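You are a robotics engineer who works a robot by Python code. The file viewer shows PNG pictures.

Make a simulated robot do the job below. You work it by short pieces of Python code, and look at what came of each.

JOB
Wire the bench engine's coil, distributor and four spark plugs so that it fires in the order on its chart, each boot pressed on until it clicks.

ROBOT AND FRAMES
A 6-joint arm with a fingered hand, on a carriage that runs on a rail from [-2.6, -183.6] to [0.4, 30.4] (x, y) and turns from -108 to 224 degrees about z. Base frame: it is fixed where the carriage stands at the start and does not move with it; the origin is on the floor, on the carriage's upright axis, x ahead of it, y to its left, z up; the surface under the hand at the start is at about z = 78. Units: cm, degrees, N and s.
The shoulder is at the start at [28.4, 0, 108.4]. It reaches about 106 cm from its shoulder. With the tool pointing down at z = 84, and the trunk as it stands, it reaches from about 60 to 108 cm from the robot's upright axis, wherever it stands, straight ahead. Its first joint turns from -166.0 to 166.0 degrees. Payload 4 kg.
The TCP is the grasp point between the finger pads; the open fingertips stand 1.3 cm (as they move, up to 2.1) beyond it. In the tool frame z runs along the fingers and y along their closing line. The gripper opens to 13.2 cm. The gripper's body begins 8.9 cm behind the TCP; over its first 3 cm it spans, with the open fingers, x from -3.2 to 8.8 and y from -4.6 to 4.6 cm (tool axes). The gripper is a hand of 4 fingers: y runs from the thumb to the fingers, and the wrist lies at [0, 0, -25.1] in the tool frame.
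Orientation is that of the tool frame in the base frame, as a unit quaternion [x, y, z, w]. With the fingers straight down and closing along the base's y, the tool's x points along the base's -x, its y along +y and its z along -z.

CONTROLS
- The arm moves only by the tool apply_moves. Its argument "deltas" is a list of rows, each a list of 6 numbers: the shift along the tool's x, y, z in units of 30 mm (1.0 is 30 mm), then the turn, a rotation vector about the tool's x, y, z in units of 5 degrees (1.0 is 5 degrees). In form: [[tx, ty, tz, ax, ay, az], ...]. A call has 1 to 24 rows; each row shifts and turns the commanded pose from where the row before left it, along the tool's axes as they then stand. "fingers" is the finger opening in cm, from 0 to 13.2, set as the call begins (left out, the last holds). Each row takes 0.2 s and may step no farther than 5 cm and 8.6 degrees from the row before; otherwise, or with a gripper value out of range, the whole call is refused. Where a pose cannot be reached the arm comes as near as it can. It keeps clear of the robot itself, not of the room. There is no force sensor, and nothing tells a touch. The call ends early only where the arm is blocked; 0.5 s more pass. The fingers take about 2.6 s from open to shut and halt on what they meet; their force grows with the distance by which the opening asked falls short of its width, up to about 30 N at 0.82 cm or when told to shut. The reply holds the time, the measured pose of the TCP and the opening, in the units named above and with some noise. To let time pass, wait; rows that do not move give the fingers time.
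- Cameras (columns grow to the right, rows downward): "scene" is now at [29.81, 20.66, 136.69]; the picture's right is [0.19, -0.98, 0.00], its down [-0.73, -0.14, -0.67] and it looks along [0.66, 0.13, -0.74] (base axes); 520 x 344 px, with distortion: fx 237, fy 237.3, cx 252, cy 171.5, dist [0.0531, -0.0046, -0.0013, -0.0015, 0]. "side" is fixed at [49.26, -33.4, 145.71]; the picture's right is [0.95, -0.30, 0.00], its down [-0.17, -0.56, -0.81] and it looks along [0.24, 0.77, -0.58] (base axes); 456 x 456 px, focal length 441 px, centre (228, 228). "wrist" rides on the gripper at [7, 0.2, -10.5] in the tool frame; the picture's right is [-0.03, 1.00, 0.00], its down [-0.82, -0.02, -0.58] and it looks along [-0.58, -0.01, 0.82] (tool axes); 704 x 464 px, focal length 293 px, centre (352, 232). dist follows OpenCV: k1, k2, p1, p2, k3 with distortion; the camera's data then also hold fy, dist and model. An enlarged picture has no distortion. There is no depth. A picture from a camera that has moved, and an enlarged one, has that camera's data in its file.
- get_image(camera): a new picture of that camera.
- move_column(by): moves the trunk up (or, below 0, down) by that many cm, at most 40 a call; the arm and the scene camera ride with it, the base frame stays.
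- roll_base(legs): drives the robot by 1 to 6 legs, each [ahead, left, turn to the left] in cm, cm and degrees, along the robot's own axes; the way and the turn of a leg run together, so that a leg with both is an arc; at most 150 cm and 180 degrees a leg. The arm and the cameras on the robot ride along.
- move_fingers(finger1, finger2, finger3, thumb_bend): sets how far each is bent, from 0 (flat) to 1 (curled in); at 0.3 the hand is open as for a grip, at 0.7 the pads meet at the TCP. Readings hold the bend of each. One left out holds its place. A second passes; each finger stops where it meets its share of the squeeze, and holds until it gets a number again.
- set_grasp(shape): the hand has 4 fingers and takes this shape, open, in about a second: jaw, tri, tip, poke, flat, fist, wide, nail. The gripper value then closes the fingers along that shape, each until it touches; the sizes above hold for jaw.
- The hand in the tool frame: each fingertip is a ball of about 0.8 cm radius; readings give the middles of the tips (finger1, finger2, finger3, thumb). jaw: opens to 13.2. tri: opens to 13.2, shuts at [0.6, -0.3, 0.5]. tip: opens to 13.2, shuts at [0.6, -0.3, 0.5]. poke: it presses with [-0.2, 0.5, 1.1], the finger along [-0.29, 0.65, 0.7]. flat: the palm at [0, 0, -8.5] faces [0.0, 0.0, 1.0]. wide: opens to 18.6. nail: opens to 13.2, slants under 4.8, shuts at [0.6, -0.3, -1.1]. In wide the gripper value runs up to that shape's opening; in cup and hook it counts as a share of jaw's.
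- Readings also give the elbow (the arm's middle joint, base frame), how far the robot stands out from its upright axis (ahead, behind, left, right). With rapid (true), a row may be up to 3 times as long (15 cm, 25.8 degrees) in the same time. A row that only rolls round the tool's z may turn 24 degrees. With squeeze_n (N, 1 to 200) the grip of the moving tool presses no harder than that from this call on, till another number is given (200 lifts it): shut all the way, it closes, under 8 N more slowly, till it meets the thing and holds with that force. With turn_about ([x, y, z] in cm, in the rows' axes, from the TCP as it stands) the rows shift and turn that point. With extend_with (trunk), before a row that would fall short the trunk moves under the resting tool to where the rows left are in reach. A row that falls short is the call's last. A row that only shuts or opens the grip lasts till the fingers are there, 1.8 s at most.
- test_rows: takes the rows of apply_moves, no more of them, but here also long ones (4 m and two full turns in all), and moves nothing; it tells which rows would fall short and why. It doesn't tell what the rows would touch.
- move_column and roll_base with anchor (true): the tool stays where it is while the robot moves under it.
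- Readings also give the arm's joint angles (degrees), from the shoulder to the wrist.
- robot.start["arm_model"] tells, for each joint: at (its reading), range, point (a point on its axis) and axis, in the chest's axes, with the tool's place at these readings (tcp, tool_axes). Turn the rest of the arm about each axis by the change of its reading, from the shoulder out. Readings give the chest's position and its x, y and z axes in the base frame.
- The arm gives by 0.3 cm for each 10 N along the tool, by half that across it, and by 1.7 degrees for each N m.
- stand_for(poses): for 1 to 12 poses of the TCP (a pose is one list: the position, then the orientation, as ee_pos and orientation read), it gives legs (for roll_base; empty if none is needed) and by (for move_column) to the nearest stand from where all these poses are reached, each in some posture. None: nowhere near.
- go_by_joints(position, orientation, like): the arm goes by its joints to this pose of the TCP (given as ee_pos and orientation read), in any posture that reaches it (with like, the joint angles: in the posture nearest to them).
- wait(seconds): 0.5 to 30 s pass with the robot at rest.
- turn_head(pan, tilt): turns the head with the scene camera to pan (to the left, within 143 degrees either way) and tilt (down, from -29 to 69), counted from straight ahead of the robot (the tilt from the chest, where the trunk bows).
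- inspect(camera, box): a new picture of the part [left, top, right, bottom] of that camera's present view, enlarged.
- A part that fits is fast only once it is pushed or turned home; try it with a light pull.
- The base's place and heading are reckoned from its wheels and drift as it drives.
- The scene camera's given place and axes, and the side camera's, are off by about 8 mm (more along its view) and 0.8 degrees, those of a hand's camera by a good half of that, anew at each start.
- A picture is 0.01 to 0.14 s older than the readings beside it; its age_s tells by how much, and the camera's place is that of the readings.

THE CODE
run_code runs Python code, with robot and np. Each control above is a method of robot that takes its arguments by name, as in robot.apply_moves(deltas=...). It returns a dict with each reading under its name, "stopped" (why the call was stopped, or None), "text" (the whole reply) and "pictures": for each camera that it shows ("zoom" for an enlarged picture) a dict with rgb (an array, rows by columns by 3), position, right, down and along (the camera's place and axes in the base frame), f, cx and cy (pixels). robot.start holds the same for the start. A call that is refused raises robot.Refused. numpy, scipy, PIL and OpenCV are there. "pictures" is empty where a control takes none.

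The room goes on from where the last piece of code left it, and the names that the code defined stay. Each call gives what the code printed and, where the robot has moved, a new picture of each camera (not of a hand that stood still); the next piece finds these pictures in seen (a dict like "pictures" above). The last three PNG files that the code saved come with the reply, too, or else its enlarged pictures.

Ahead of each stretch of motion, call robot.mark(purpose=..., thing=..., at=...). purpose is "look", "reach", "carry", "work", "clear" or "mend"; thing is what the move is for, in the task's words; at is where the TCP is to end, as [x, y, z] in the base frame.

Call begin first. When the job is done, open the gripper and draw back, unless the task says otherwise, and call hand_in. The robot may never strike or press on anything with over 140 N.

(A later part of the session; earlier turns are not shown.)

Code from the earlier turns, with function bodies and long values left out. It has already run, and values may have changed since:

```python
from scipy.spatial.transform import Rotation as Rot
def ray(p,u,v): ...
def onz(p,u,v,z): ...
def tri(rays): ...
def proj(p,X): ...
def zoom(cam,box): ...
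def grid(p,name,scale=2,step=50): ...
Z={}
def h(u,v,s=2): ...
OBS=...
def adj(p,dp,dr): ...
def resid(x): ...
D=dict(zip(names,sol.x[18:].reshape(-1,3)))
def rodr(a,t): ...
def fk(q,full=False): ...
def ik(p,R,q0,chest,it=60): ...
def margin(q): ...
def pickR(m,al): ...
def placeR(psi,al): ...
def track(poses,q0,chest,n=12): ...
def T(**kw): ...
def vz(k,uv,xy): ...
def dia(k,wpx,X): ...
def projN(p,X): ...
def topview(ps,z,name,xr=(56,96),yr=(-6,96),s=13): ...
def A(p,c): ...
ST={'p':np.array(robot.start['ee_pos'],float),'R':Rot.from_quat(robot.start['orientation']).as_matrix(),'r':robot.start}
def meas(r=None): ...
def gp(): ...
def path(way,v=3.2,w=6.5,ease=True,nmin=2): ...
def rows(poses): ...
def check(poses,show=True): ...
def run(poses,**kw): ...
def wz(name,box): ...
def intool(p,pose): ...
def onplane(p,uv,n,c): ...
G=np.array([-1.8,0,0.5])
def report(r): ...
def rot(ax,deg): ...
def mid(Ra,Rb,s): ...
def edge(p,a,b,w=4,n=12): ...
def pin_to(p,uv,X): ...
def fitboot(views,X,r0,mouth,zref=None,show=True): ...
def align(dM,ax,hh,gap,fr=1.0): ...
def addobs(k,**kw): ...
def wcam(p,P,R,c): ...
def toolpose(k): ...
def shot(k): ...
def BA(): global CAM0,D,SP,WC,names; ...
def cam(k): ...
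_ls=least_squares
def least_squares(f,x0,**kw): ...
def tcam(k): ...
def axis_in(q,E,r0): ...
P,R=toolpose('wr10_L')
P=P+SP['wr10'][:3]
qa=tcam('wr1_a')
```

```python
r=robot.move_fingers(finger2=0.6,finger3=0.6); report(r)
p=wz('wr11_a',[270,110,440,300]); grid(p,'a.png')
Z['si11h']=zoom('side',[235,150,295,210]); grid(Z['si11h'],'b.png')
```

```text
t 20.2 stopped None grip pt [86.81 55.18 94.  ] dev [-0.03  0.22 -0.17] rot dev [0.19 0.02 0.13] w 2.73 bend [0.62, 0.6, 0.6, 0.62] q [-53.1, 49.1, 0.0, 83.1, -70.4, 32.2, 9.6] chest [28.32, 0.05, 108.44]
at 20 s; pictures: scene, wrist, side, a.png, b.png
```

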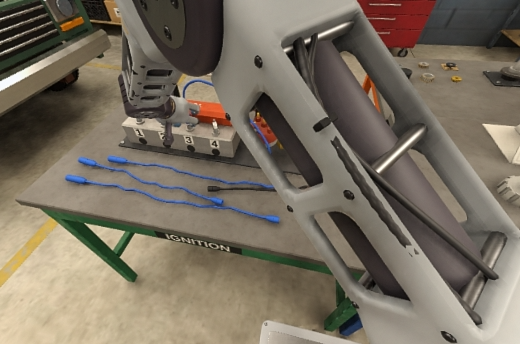

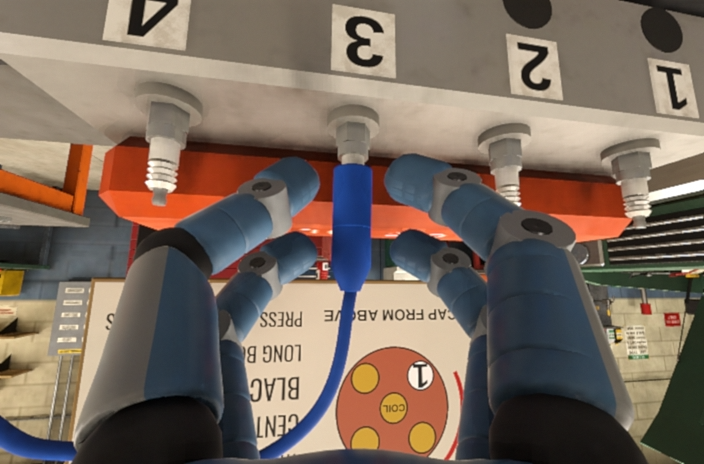

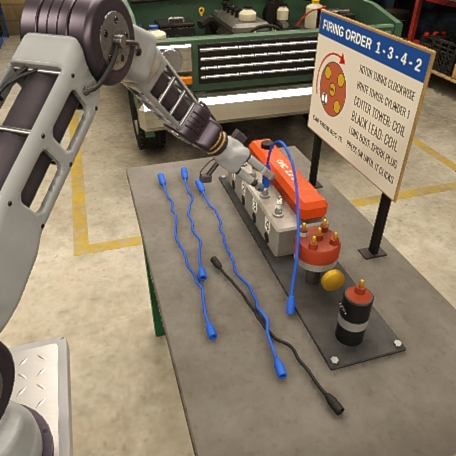

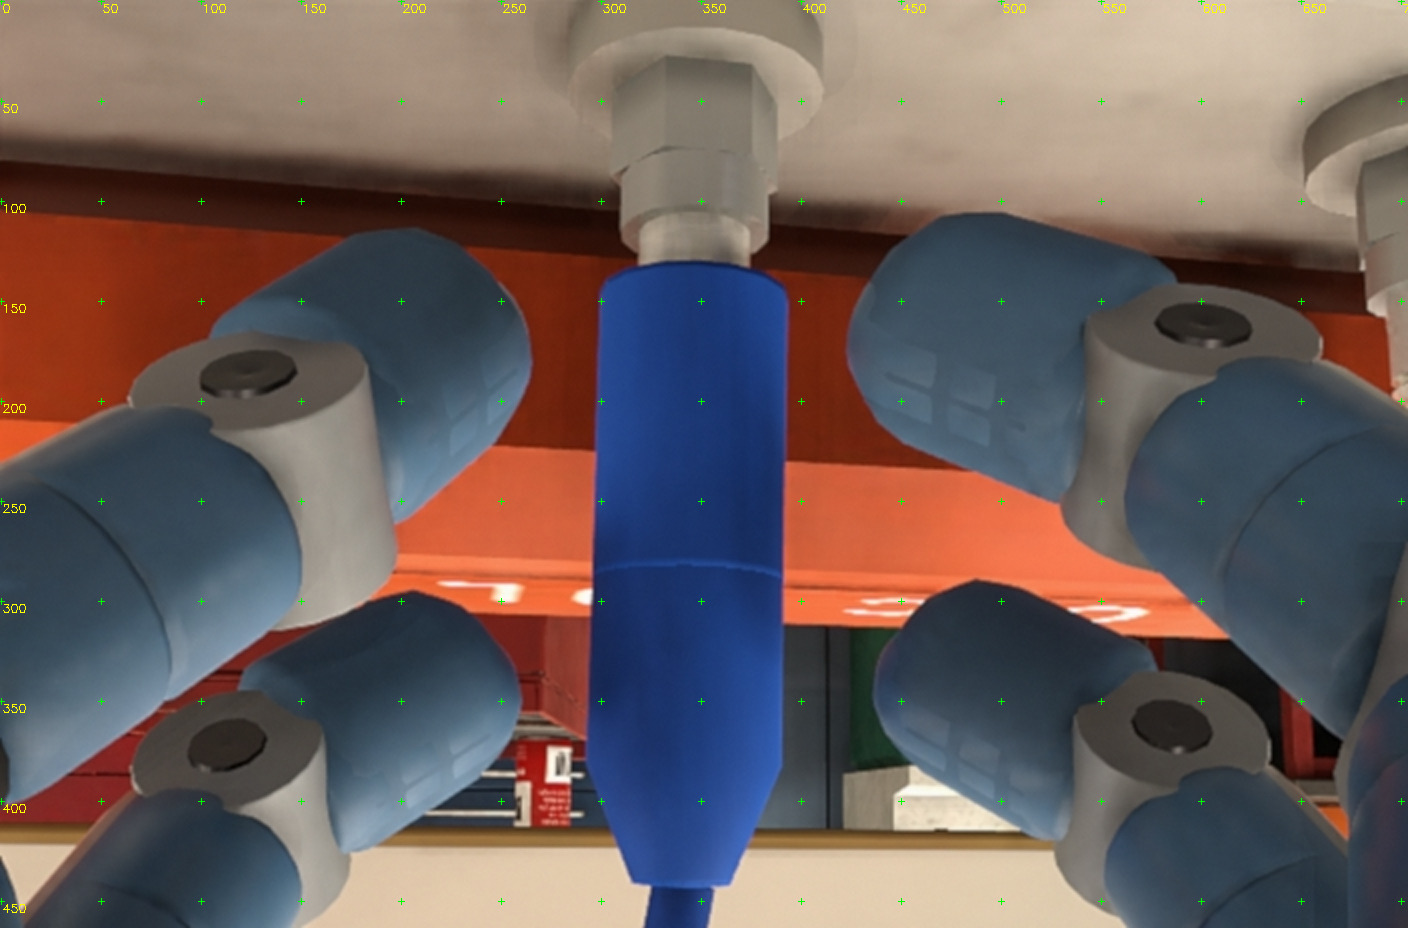

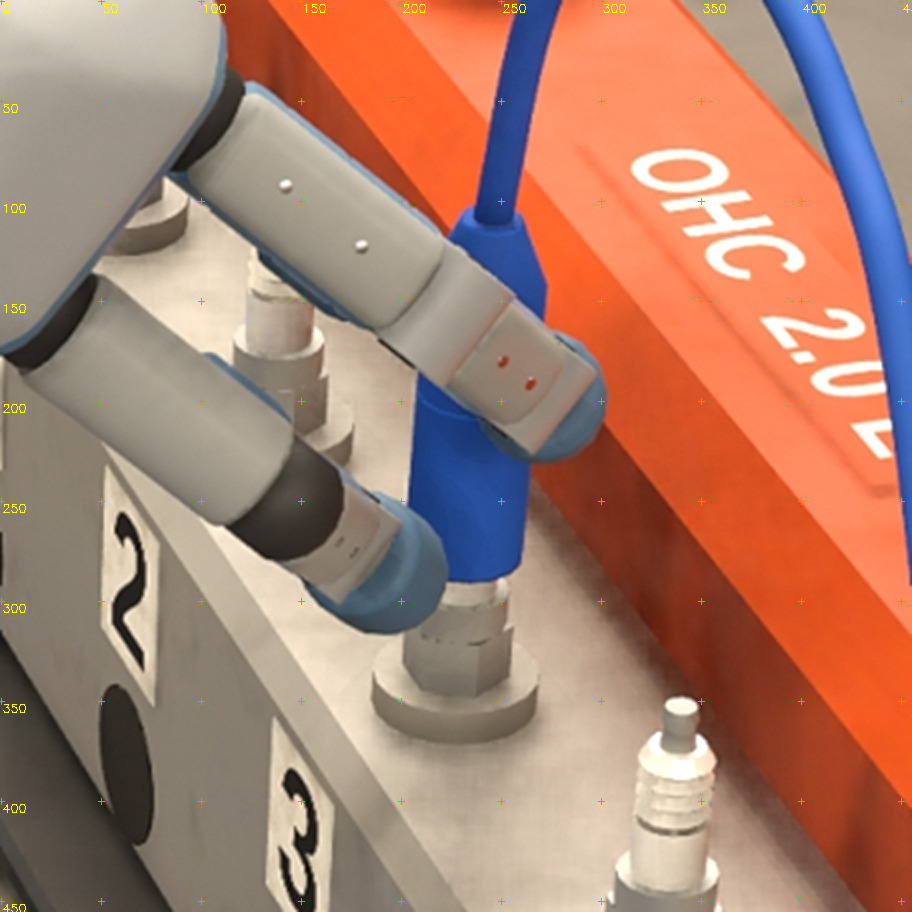

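```python
g=gp()+[0.78,0.02,0.75]
ps=path([(g,ST['R'])],v=0.5,ease=False)
robot.mark(purpose='work',thing='press the boot home on spark plug 3',at=[float(x) for x in ps[-1][0]-[0,0,1]])
r=run(ps)
r=robot.move_fingers(finger2=0.8,finger3=0.8); report(r); print(r['fingertips'])
p=wz('wr12_a',[270,110,440,300]); grid(p,'a.png')
ps=path([(gp()+[0.1,0.02,-1.1],ST['R'])],v=0.3,ease=False)
r=run(ps); print(r['fingertips'])
p=wz('wr13_a',[270,110,440,300]); grid(p,'b.png')
Z['si13h']=zoom('side',[235,150,295,210]); grid(Z['si13h'],'c.png')
```

```text
t 21.2 stopped None grip pt [87.5  55.16 94.93] dev [-0.12  0.18  0.01] rot dev [0.19 0.02 0.13] w 2.73 bend [0.62, 0.6, 0.6, 0.62] q [-52.6, 49.1, 0.0, 81.9, -68.7, 32.2, 7.1] chest [28.32, 0.05, 108.44]
t 22.1 stopped None grip pt [87.53 55.16 94.88] dev [-0.09  0.18 -0.04] rot dev [0.19 0.02 0.13] w 2.73 bend [0.62, 0.66, 0.67, 0.62] q [-52.6, 49.1, 0.0, 81.8, -68.6, 32.2, 7.0] chest [28.33, 0.05, 108.43]
[[1.75, 2.09, 0.62], [-1.78, 1.51, 0.27], [-1.77, -1.47, 0.41], [1.79, -2.05, 0.58]]
t 23.2 stopped None grip pt [87.71 55.29 94.6 ] dev [-0.    0.29  0.76] rot dev [ 0.39 -0.48  0.08] w 2.73 bend [0.62, 0.67, 0.67, 0.62] q [-52.6, 49.6, 0.0, 81.7, -70.3, 32.1, 8.8] chest [28.29, 0.02, 108.45]
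[[1.75, 2.09, 0.62], [-1.81, 1.35, 0.25], [-1.82, -1.45, 0.35], [1.79, -2.05, 0.58]]
at 23 s; pictures: scene, wrist, side, a.png, b.png, c.png
```

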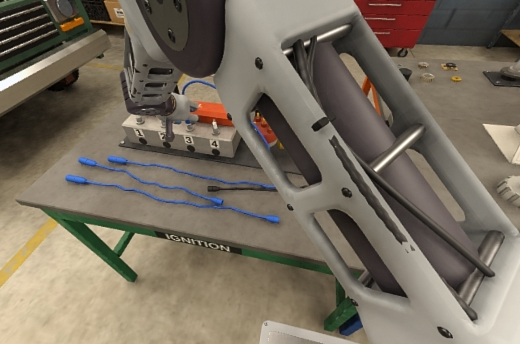

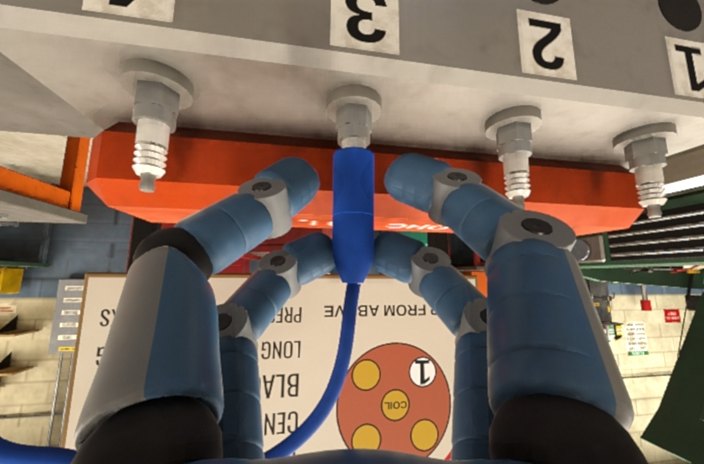

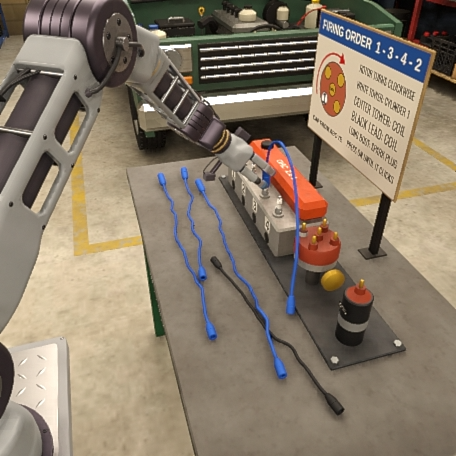

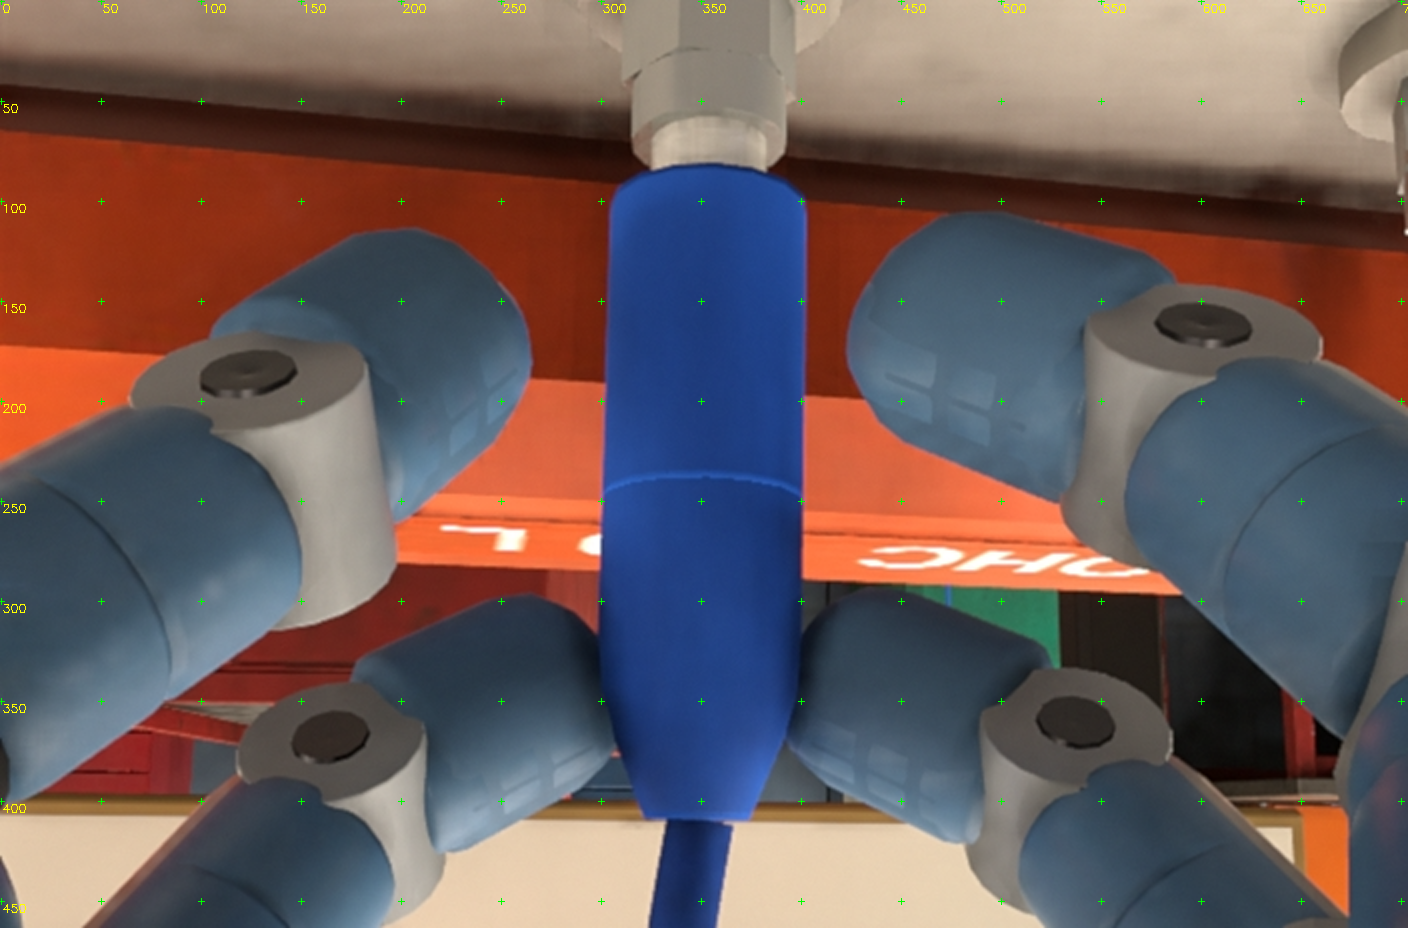

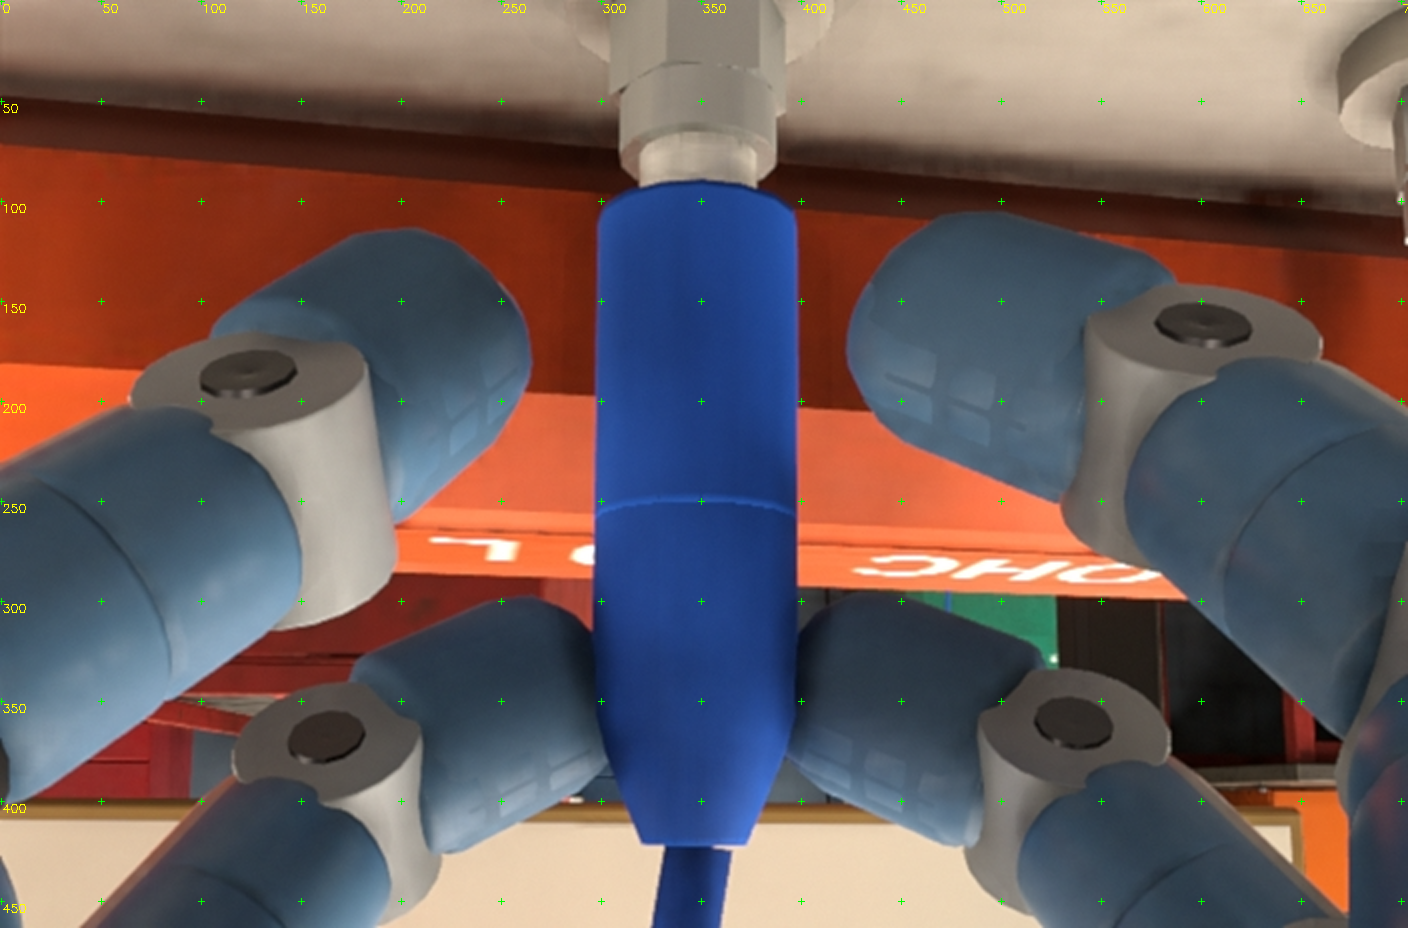

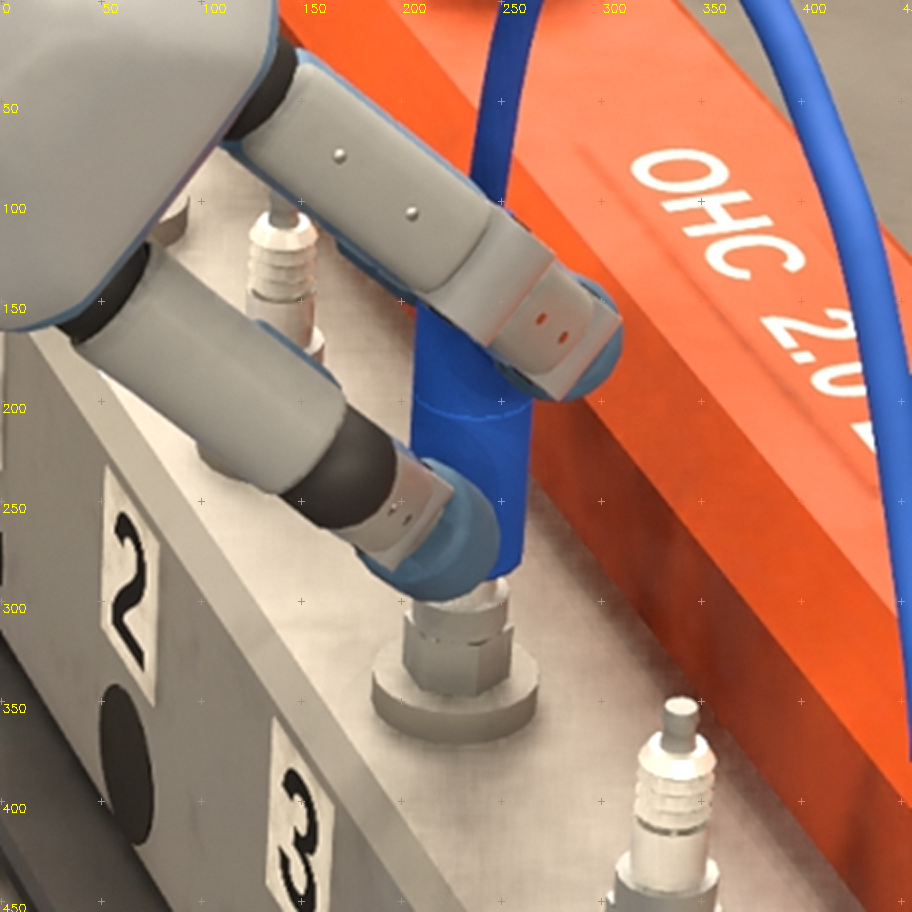

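```python
ps=path([(gp()+[0.1,0.0,-0.8],ST['R'])],v=0.3,ease=False)
r=run(ps); print(r['fingertips'])
p=wz('wr14_a',[270,110,440,300]); grid(p,'b.png')
Z['si14h']=zoom('side',[235,150,295,210]); grid(Z['si14h'],'c.png')
```

```text
t 24.1 stopped None grip pt [87.9  55.26 93.8 ] dev [0.09 0.26 0.77] rot dev [ 0.44 -0.32  0.22] w 2.73 bend [0.62, 0.68, 0.67, 0.62] q [-52.6, 50.5, 0.0, 81.5, -71.1, 31.9, 9.8] chest [28.3, 0.03, 108.44]
[[1.75, 2.09, 0.62], [-1.79, 1.25, 0.16], [-1.82, -1.45, 0.35], [1.79, -2.05, 0.58]]
at 24 s; pictures: scene, wrist, side, b.png, c.png
```

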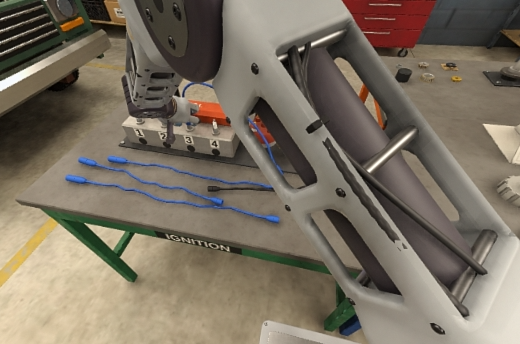

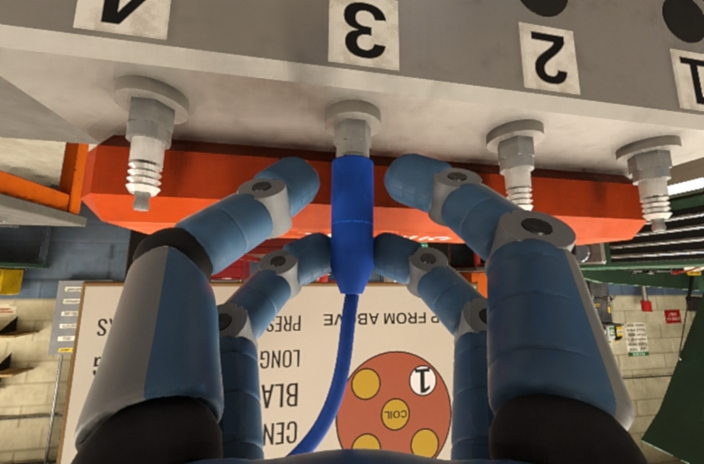

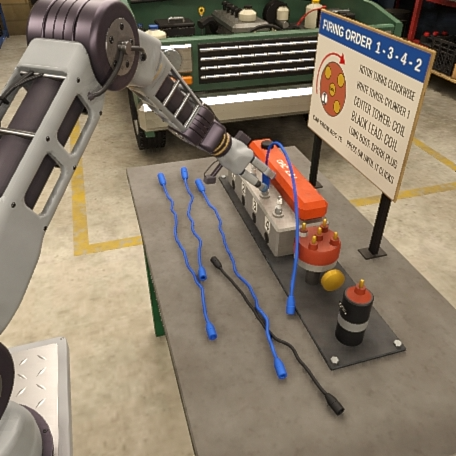

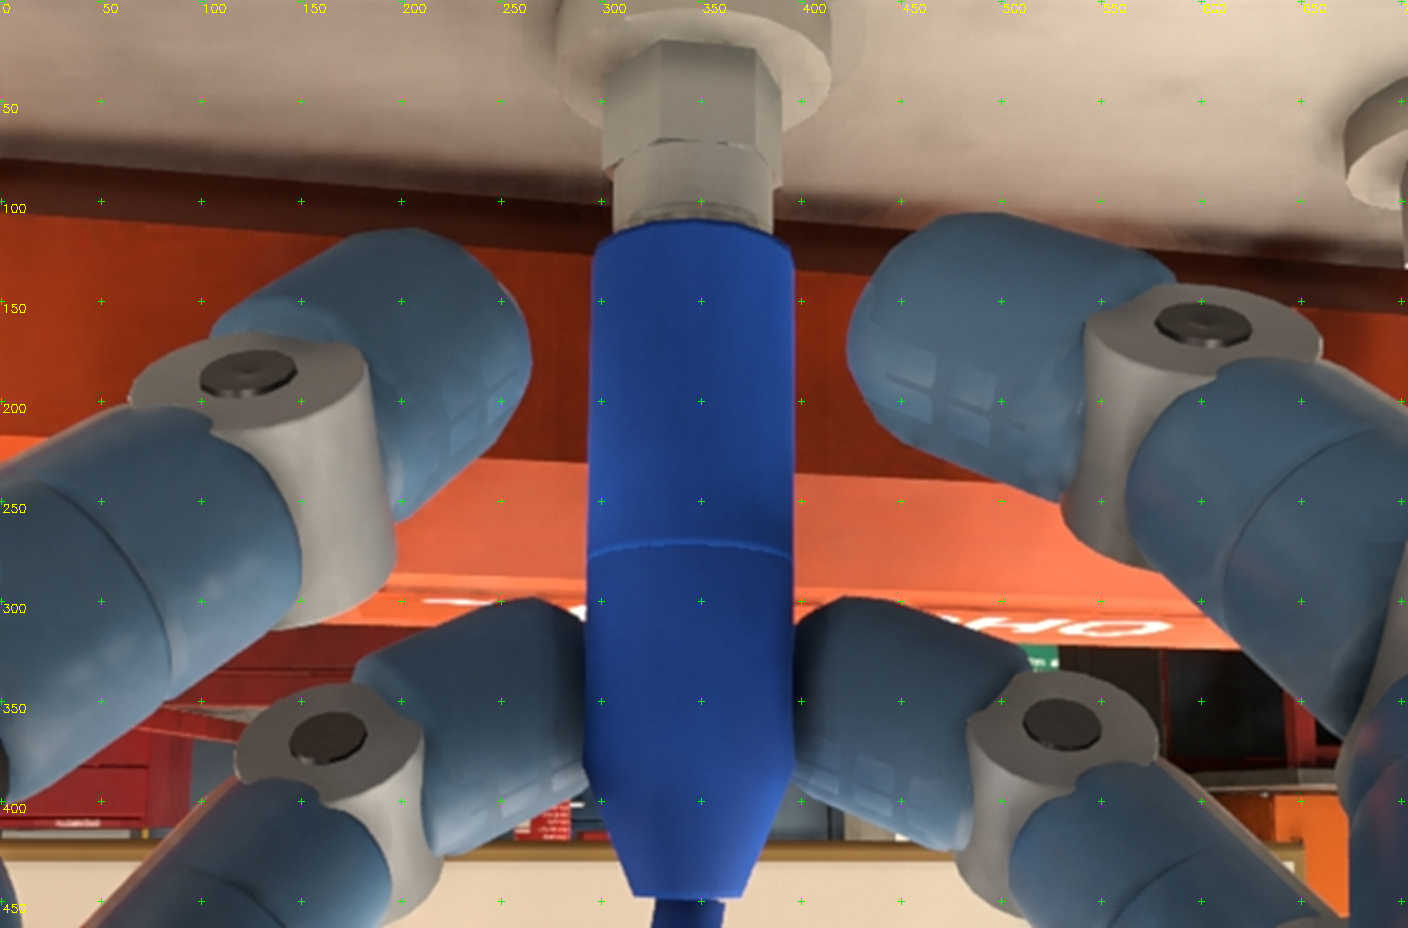

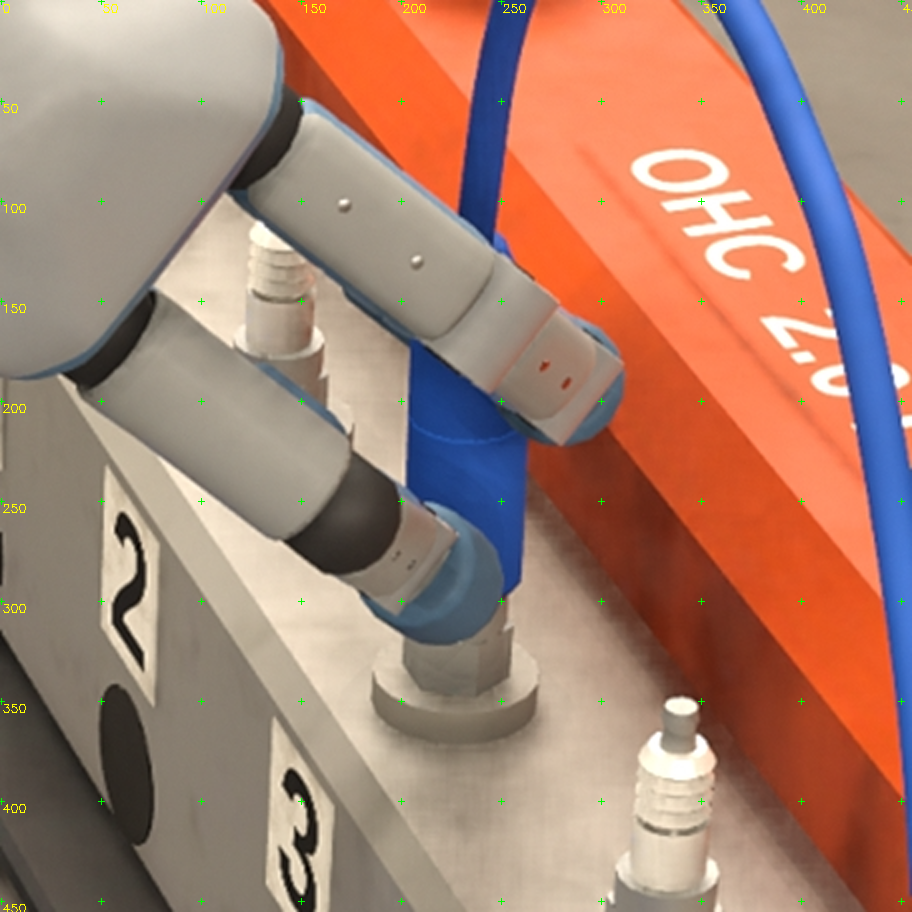

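```python
def zfront(k,uv,X,r):
    q=cam(k); o,d=ray(q,*h(*uv)); u=np.array([o[0]-X[0],o[1]-X[1]]); dist=np.linalg.norm(u)-r
    return (o[2]+d[2]*dist/np.linalg.norm(d[:2])).round(2)
X=D['P3']
for k,pts in [('wr7_a',[('hex top',(690,157),.9),('mouth',(688,279),.985),('seam',(684,580),.985)]),('wr11_a',[('hex top',(694,150),.9),('mouth',(694,262),.985),('seam',(688,563),.985)]),('wr14_a',[('hex top',(694,141),.9),('metal top',(694,202),.8),('mouth',(693,219),.985),('seam',(690,542),.985),('neck',(688,897),.5)])]:
    print(k,[(n,zfront(k,uv,X,r)) for n,uv,r in pts])
X=D['P4']; print([(n,zfront('wr10_R',uv,X,r)) for n,uv,r in [('hex top',(365,543),.9),('metal top',(362,595),.8),('ring',(355,692),.6),('top',(335,886),0)]])
Z['wr14_b']=wz('wr14_b',[312,110,392,190]); grid(Z['wr14_b'],'a.png')
```

```text
wr7_a [('hex top', np.float64(88.71)), ('mouth', np.float64(90.03)), ('seam', np.float64(93.03))]
wr11_a [('hex top', np.float64(88.57)), ('mouth', np.float64(89.8)), ('seam', np.float64(92.85))]
wr14_a [('hex top', np.float64(88.67)), ('metal top', np.float64(89.23)), ('mouth', np.float64(89.47)), ('seam', np.float64(92.5)), ('neck', np.float64(95.63))]
[('hex top', np.float64(88.65)), ('metal top', np.float64(89.19)), ('ring', np.float64(90.19)), ('top', np.float64(92.17))]
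at 24 s; pictures: a.png
```

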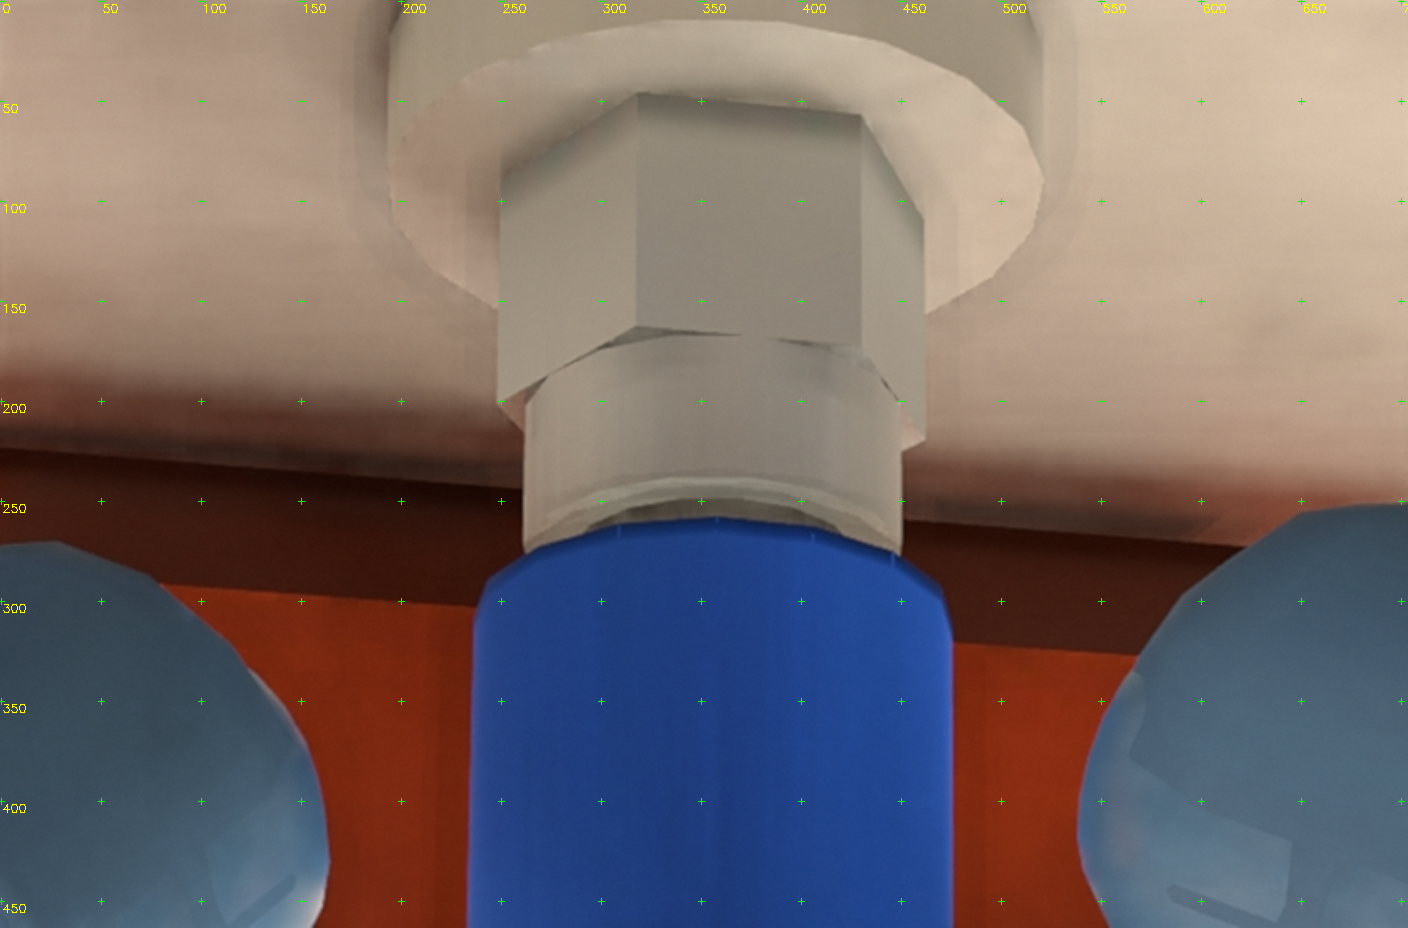

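```python
r=robot.move_fingers(finger2=0.61,finger3=0.61); report(r)
g=np.array([87.6,54.95,95.3])
ps=path([(g,ST['R'])],v=0.9,ease=False)
r=run(ps)
r=robot.move_fingers(finger2=0.85,finger3=0.85); report(r); print(r['fingertips'])
p=wz('wr15_a',[270,110,440,300]); grid(p,'a.png')
ps=path([(gp()+[0.0,0.0,-1.6],ST['R'])],v=0.3,ease=False)
r=run(ps); print(r['fingertips'])
p=wz('wr16_a',[270,110,440,300]); grid(p,'b.png')
Z['si16h']=zoom('side',[235,150,295,210]); grid(Z['si16h'],'c.png')
```

```text
t 25.5 stopped None grip pt [87.79 55.23 93.05] dev [-0.03  0.23  0.03] rot dev [0.19 0.02 0.13] w 2.73 bend [0.62, 0.61, 0.61, 0.62] q [-52.5, 50.8, 0.0, 81.5, -70.7, 31.7, 9.5] chest [28.32, 0.05, 108.43]
t 26.6 stopped None grip pt [87.79 55.07 95.19] dev [ 0.19  0.12 -0.11] rot dev [0.19 0.02 0.13] w 2.73 bend [0.62, 0.61, 0.61, 0.62] q [-52.5, 48.8, 0.0, 81.7, -68.0, 32.3, 6.3] chest [28.32, 0.05, 108.43]
t 27.5 stopped None grip pt [87.73 55.01 95.2 ] dev [ 0.13  0.07 -0.1 ] rot dev [ 0.07 -0.   -0.17] w 2.74 bend [0.62, 0.7, 0.7, 0.62] q [-52.4, 48.9, 0.0, 81.6, -67.9, 32.3, 6.2] chest [28.33, 0.05, 108.43]
[[1.75, 2.09, 0.62], [-1.8, 1.12, 0.24], [-1.85, -0.97, 0.1], [1.79, -2.05, 0.58]]
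t 28.9 stopped None grip pt [87.71 55.1  95.03] dev [0.12 0.16 1.3 ] rot dev [ 0.57 -0.83  0.02] w 2.74 bend [0.62, 0.7, 0.7, 0.62] q [-52.6, 49.2, 0.0, 82.0, -70.6, 32.1, 9.1] chest [28.27, 0.01, 108.46]
[[1.75, 2.09, 0.62], [-1.83, 1.12, 0.06], [-1.85, -0.97, 0.1], [1.79, -2.05, 0.58]]
at 29 s; pictures: scene, wrist, side, a.png, b.png, c.png
```

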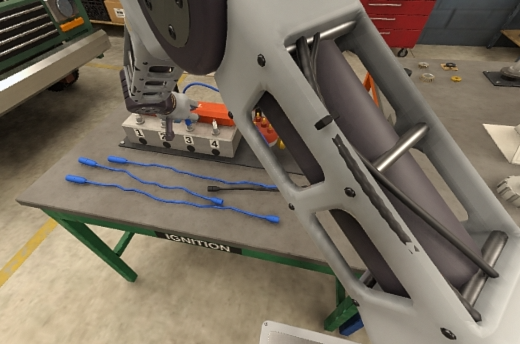

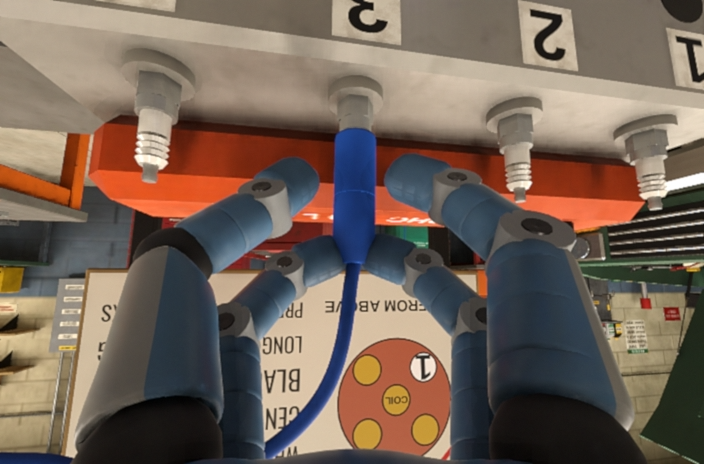

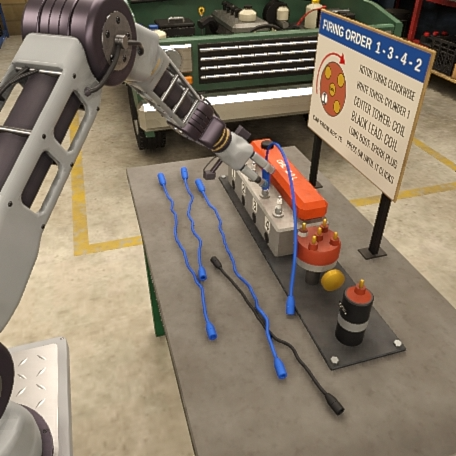

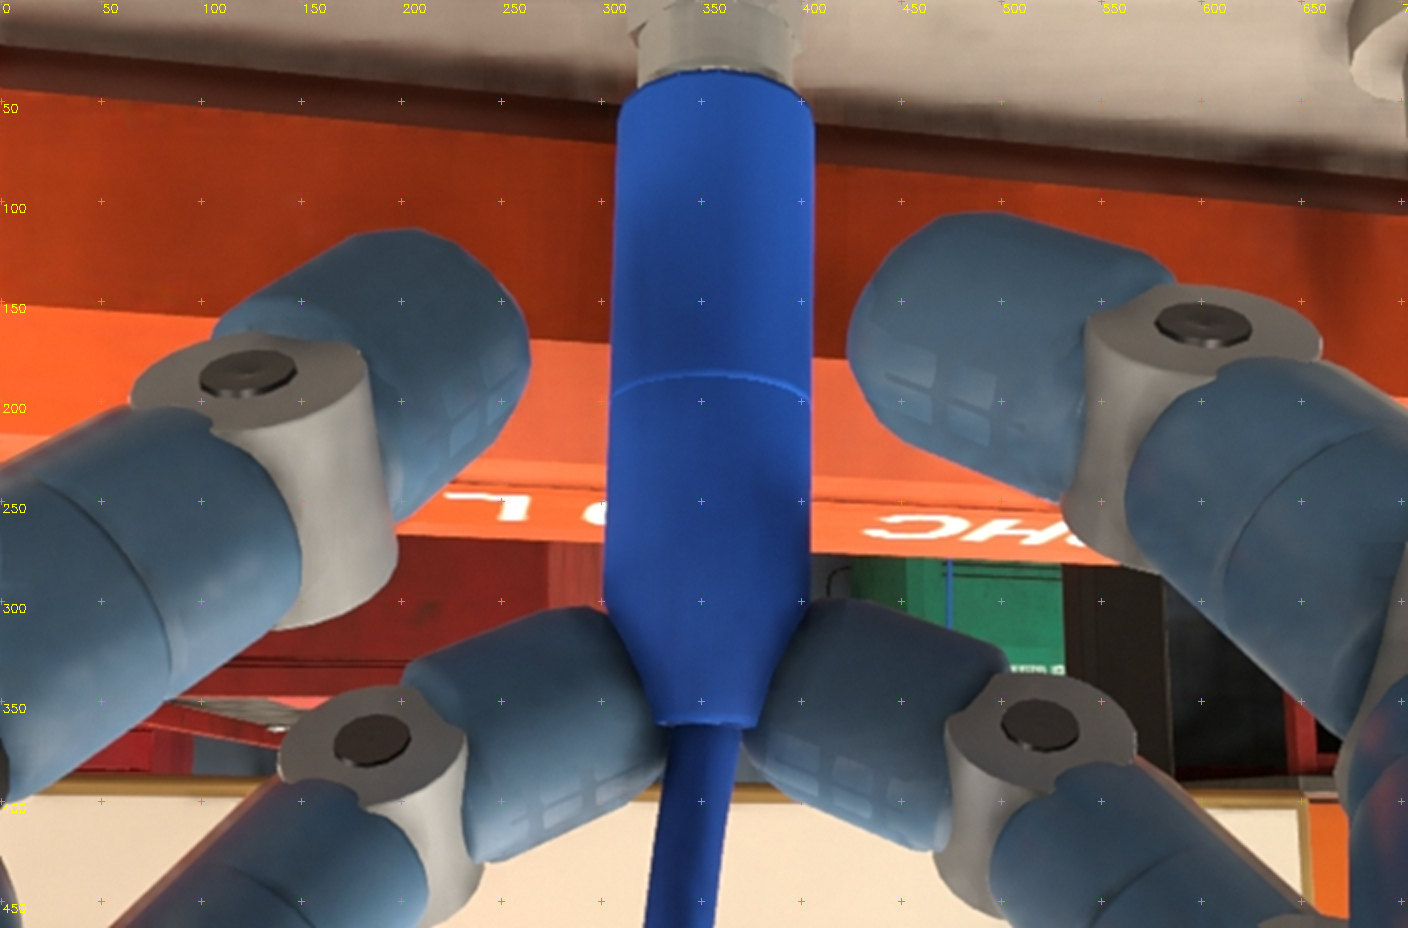

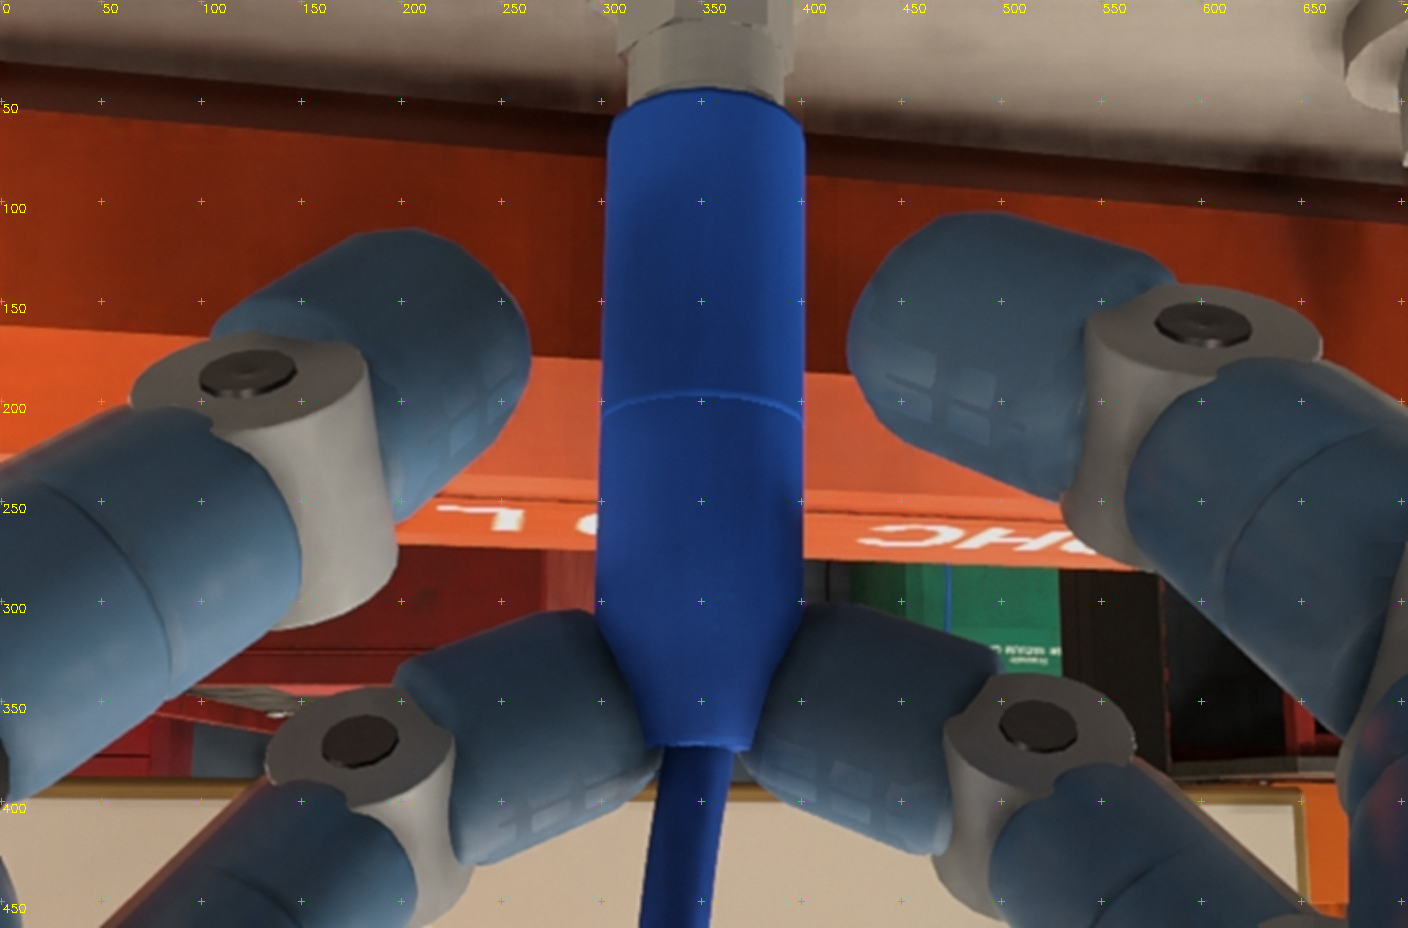

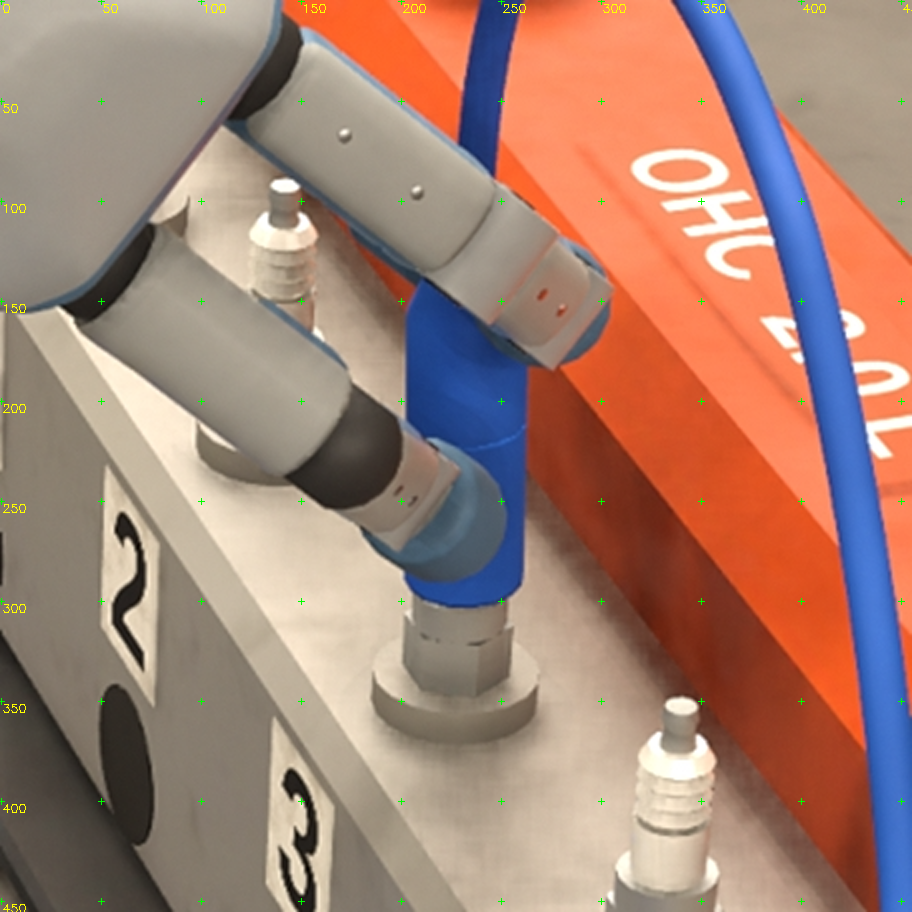

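```python
ps=path([(gp()+[0.0,0.0,1.85],ST['R'])],v=0.45,ease=False)
robot.mark(purpose='work',thing='light pull on the boot of spark plug 3',at=[float(x) for x in ps[-1][0]])
r=run(ps); print(r['fingertips'])
p=wz('wr17_a',[270,90,440,280]); grid(p,'a.png')
Z['si17h']=zoom('side',[235,150,295,210]); grid(Z['si17h'],'b.png')
Z['si17']=zoom('side',[240,230,340,330]); grid(Z['si17'],'c.png')
print([(n,zfront('wr16_a',uv,D['P3'],r)) for n,uv,r in [('hex top',(708,18),.9),('mouth',(707,86),.985),('seam',(703,393),.985)]])
```

```text
t 30.1 stopped None grip pt [87.65 55.08 95.21] dev [ 0.05  0.12 -0.33] rot dev [0.13 0.27 0.23] w 2.74 bend [0.62, 0.69, 0.7, 0.62] q [-52.5, 48.7, 0.0, 81.8, -67.7, 32.3, 6.0] chest [28.36, 0.07, 108.42]
[[1.75, 2.09, 0.62], [-1.8, 1.04, 0.17], [-1.85, -0.97, 0.1], [1.79, -2.05, 0.58]]
[('hex top', np.float64(88.58)), ('mouth', np.float64(89.32)), ('seam', np.float64(92.32))]
at 30 s; pictures: scene, wrist, side, a.png, b.png, c.png
```

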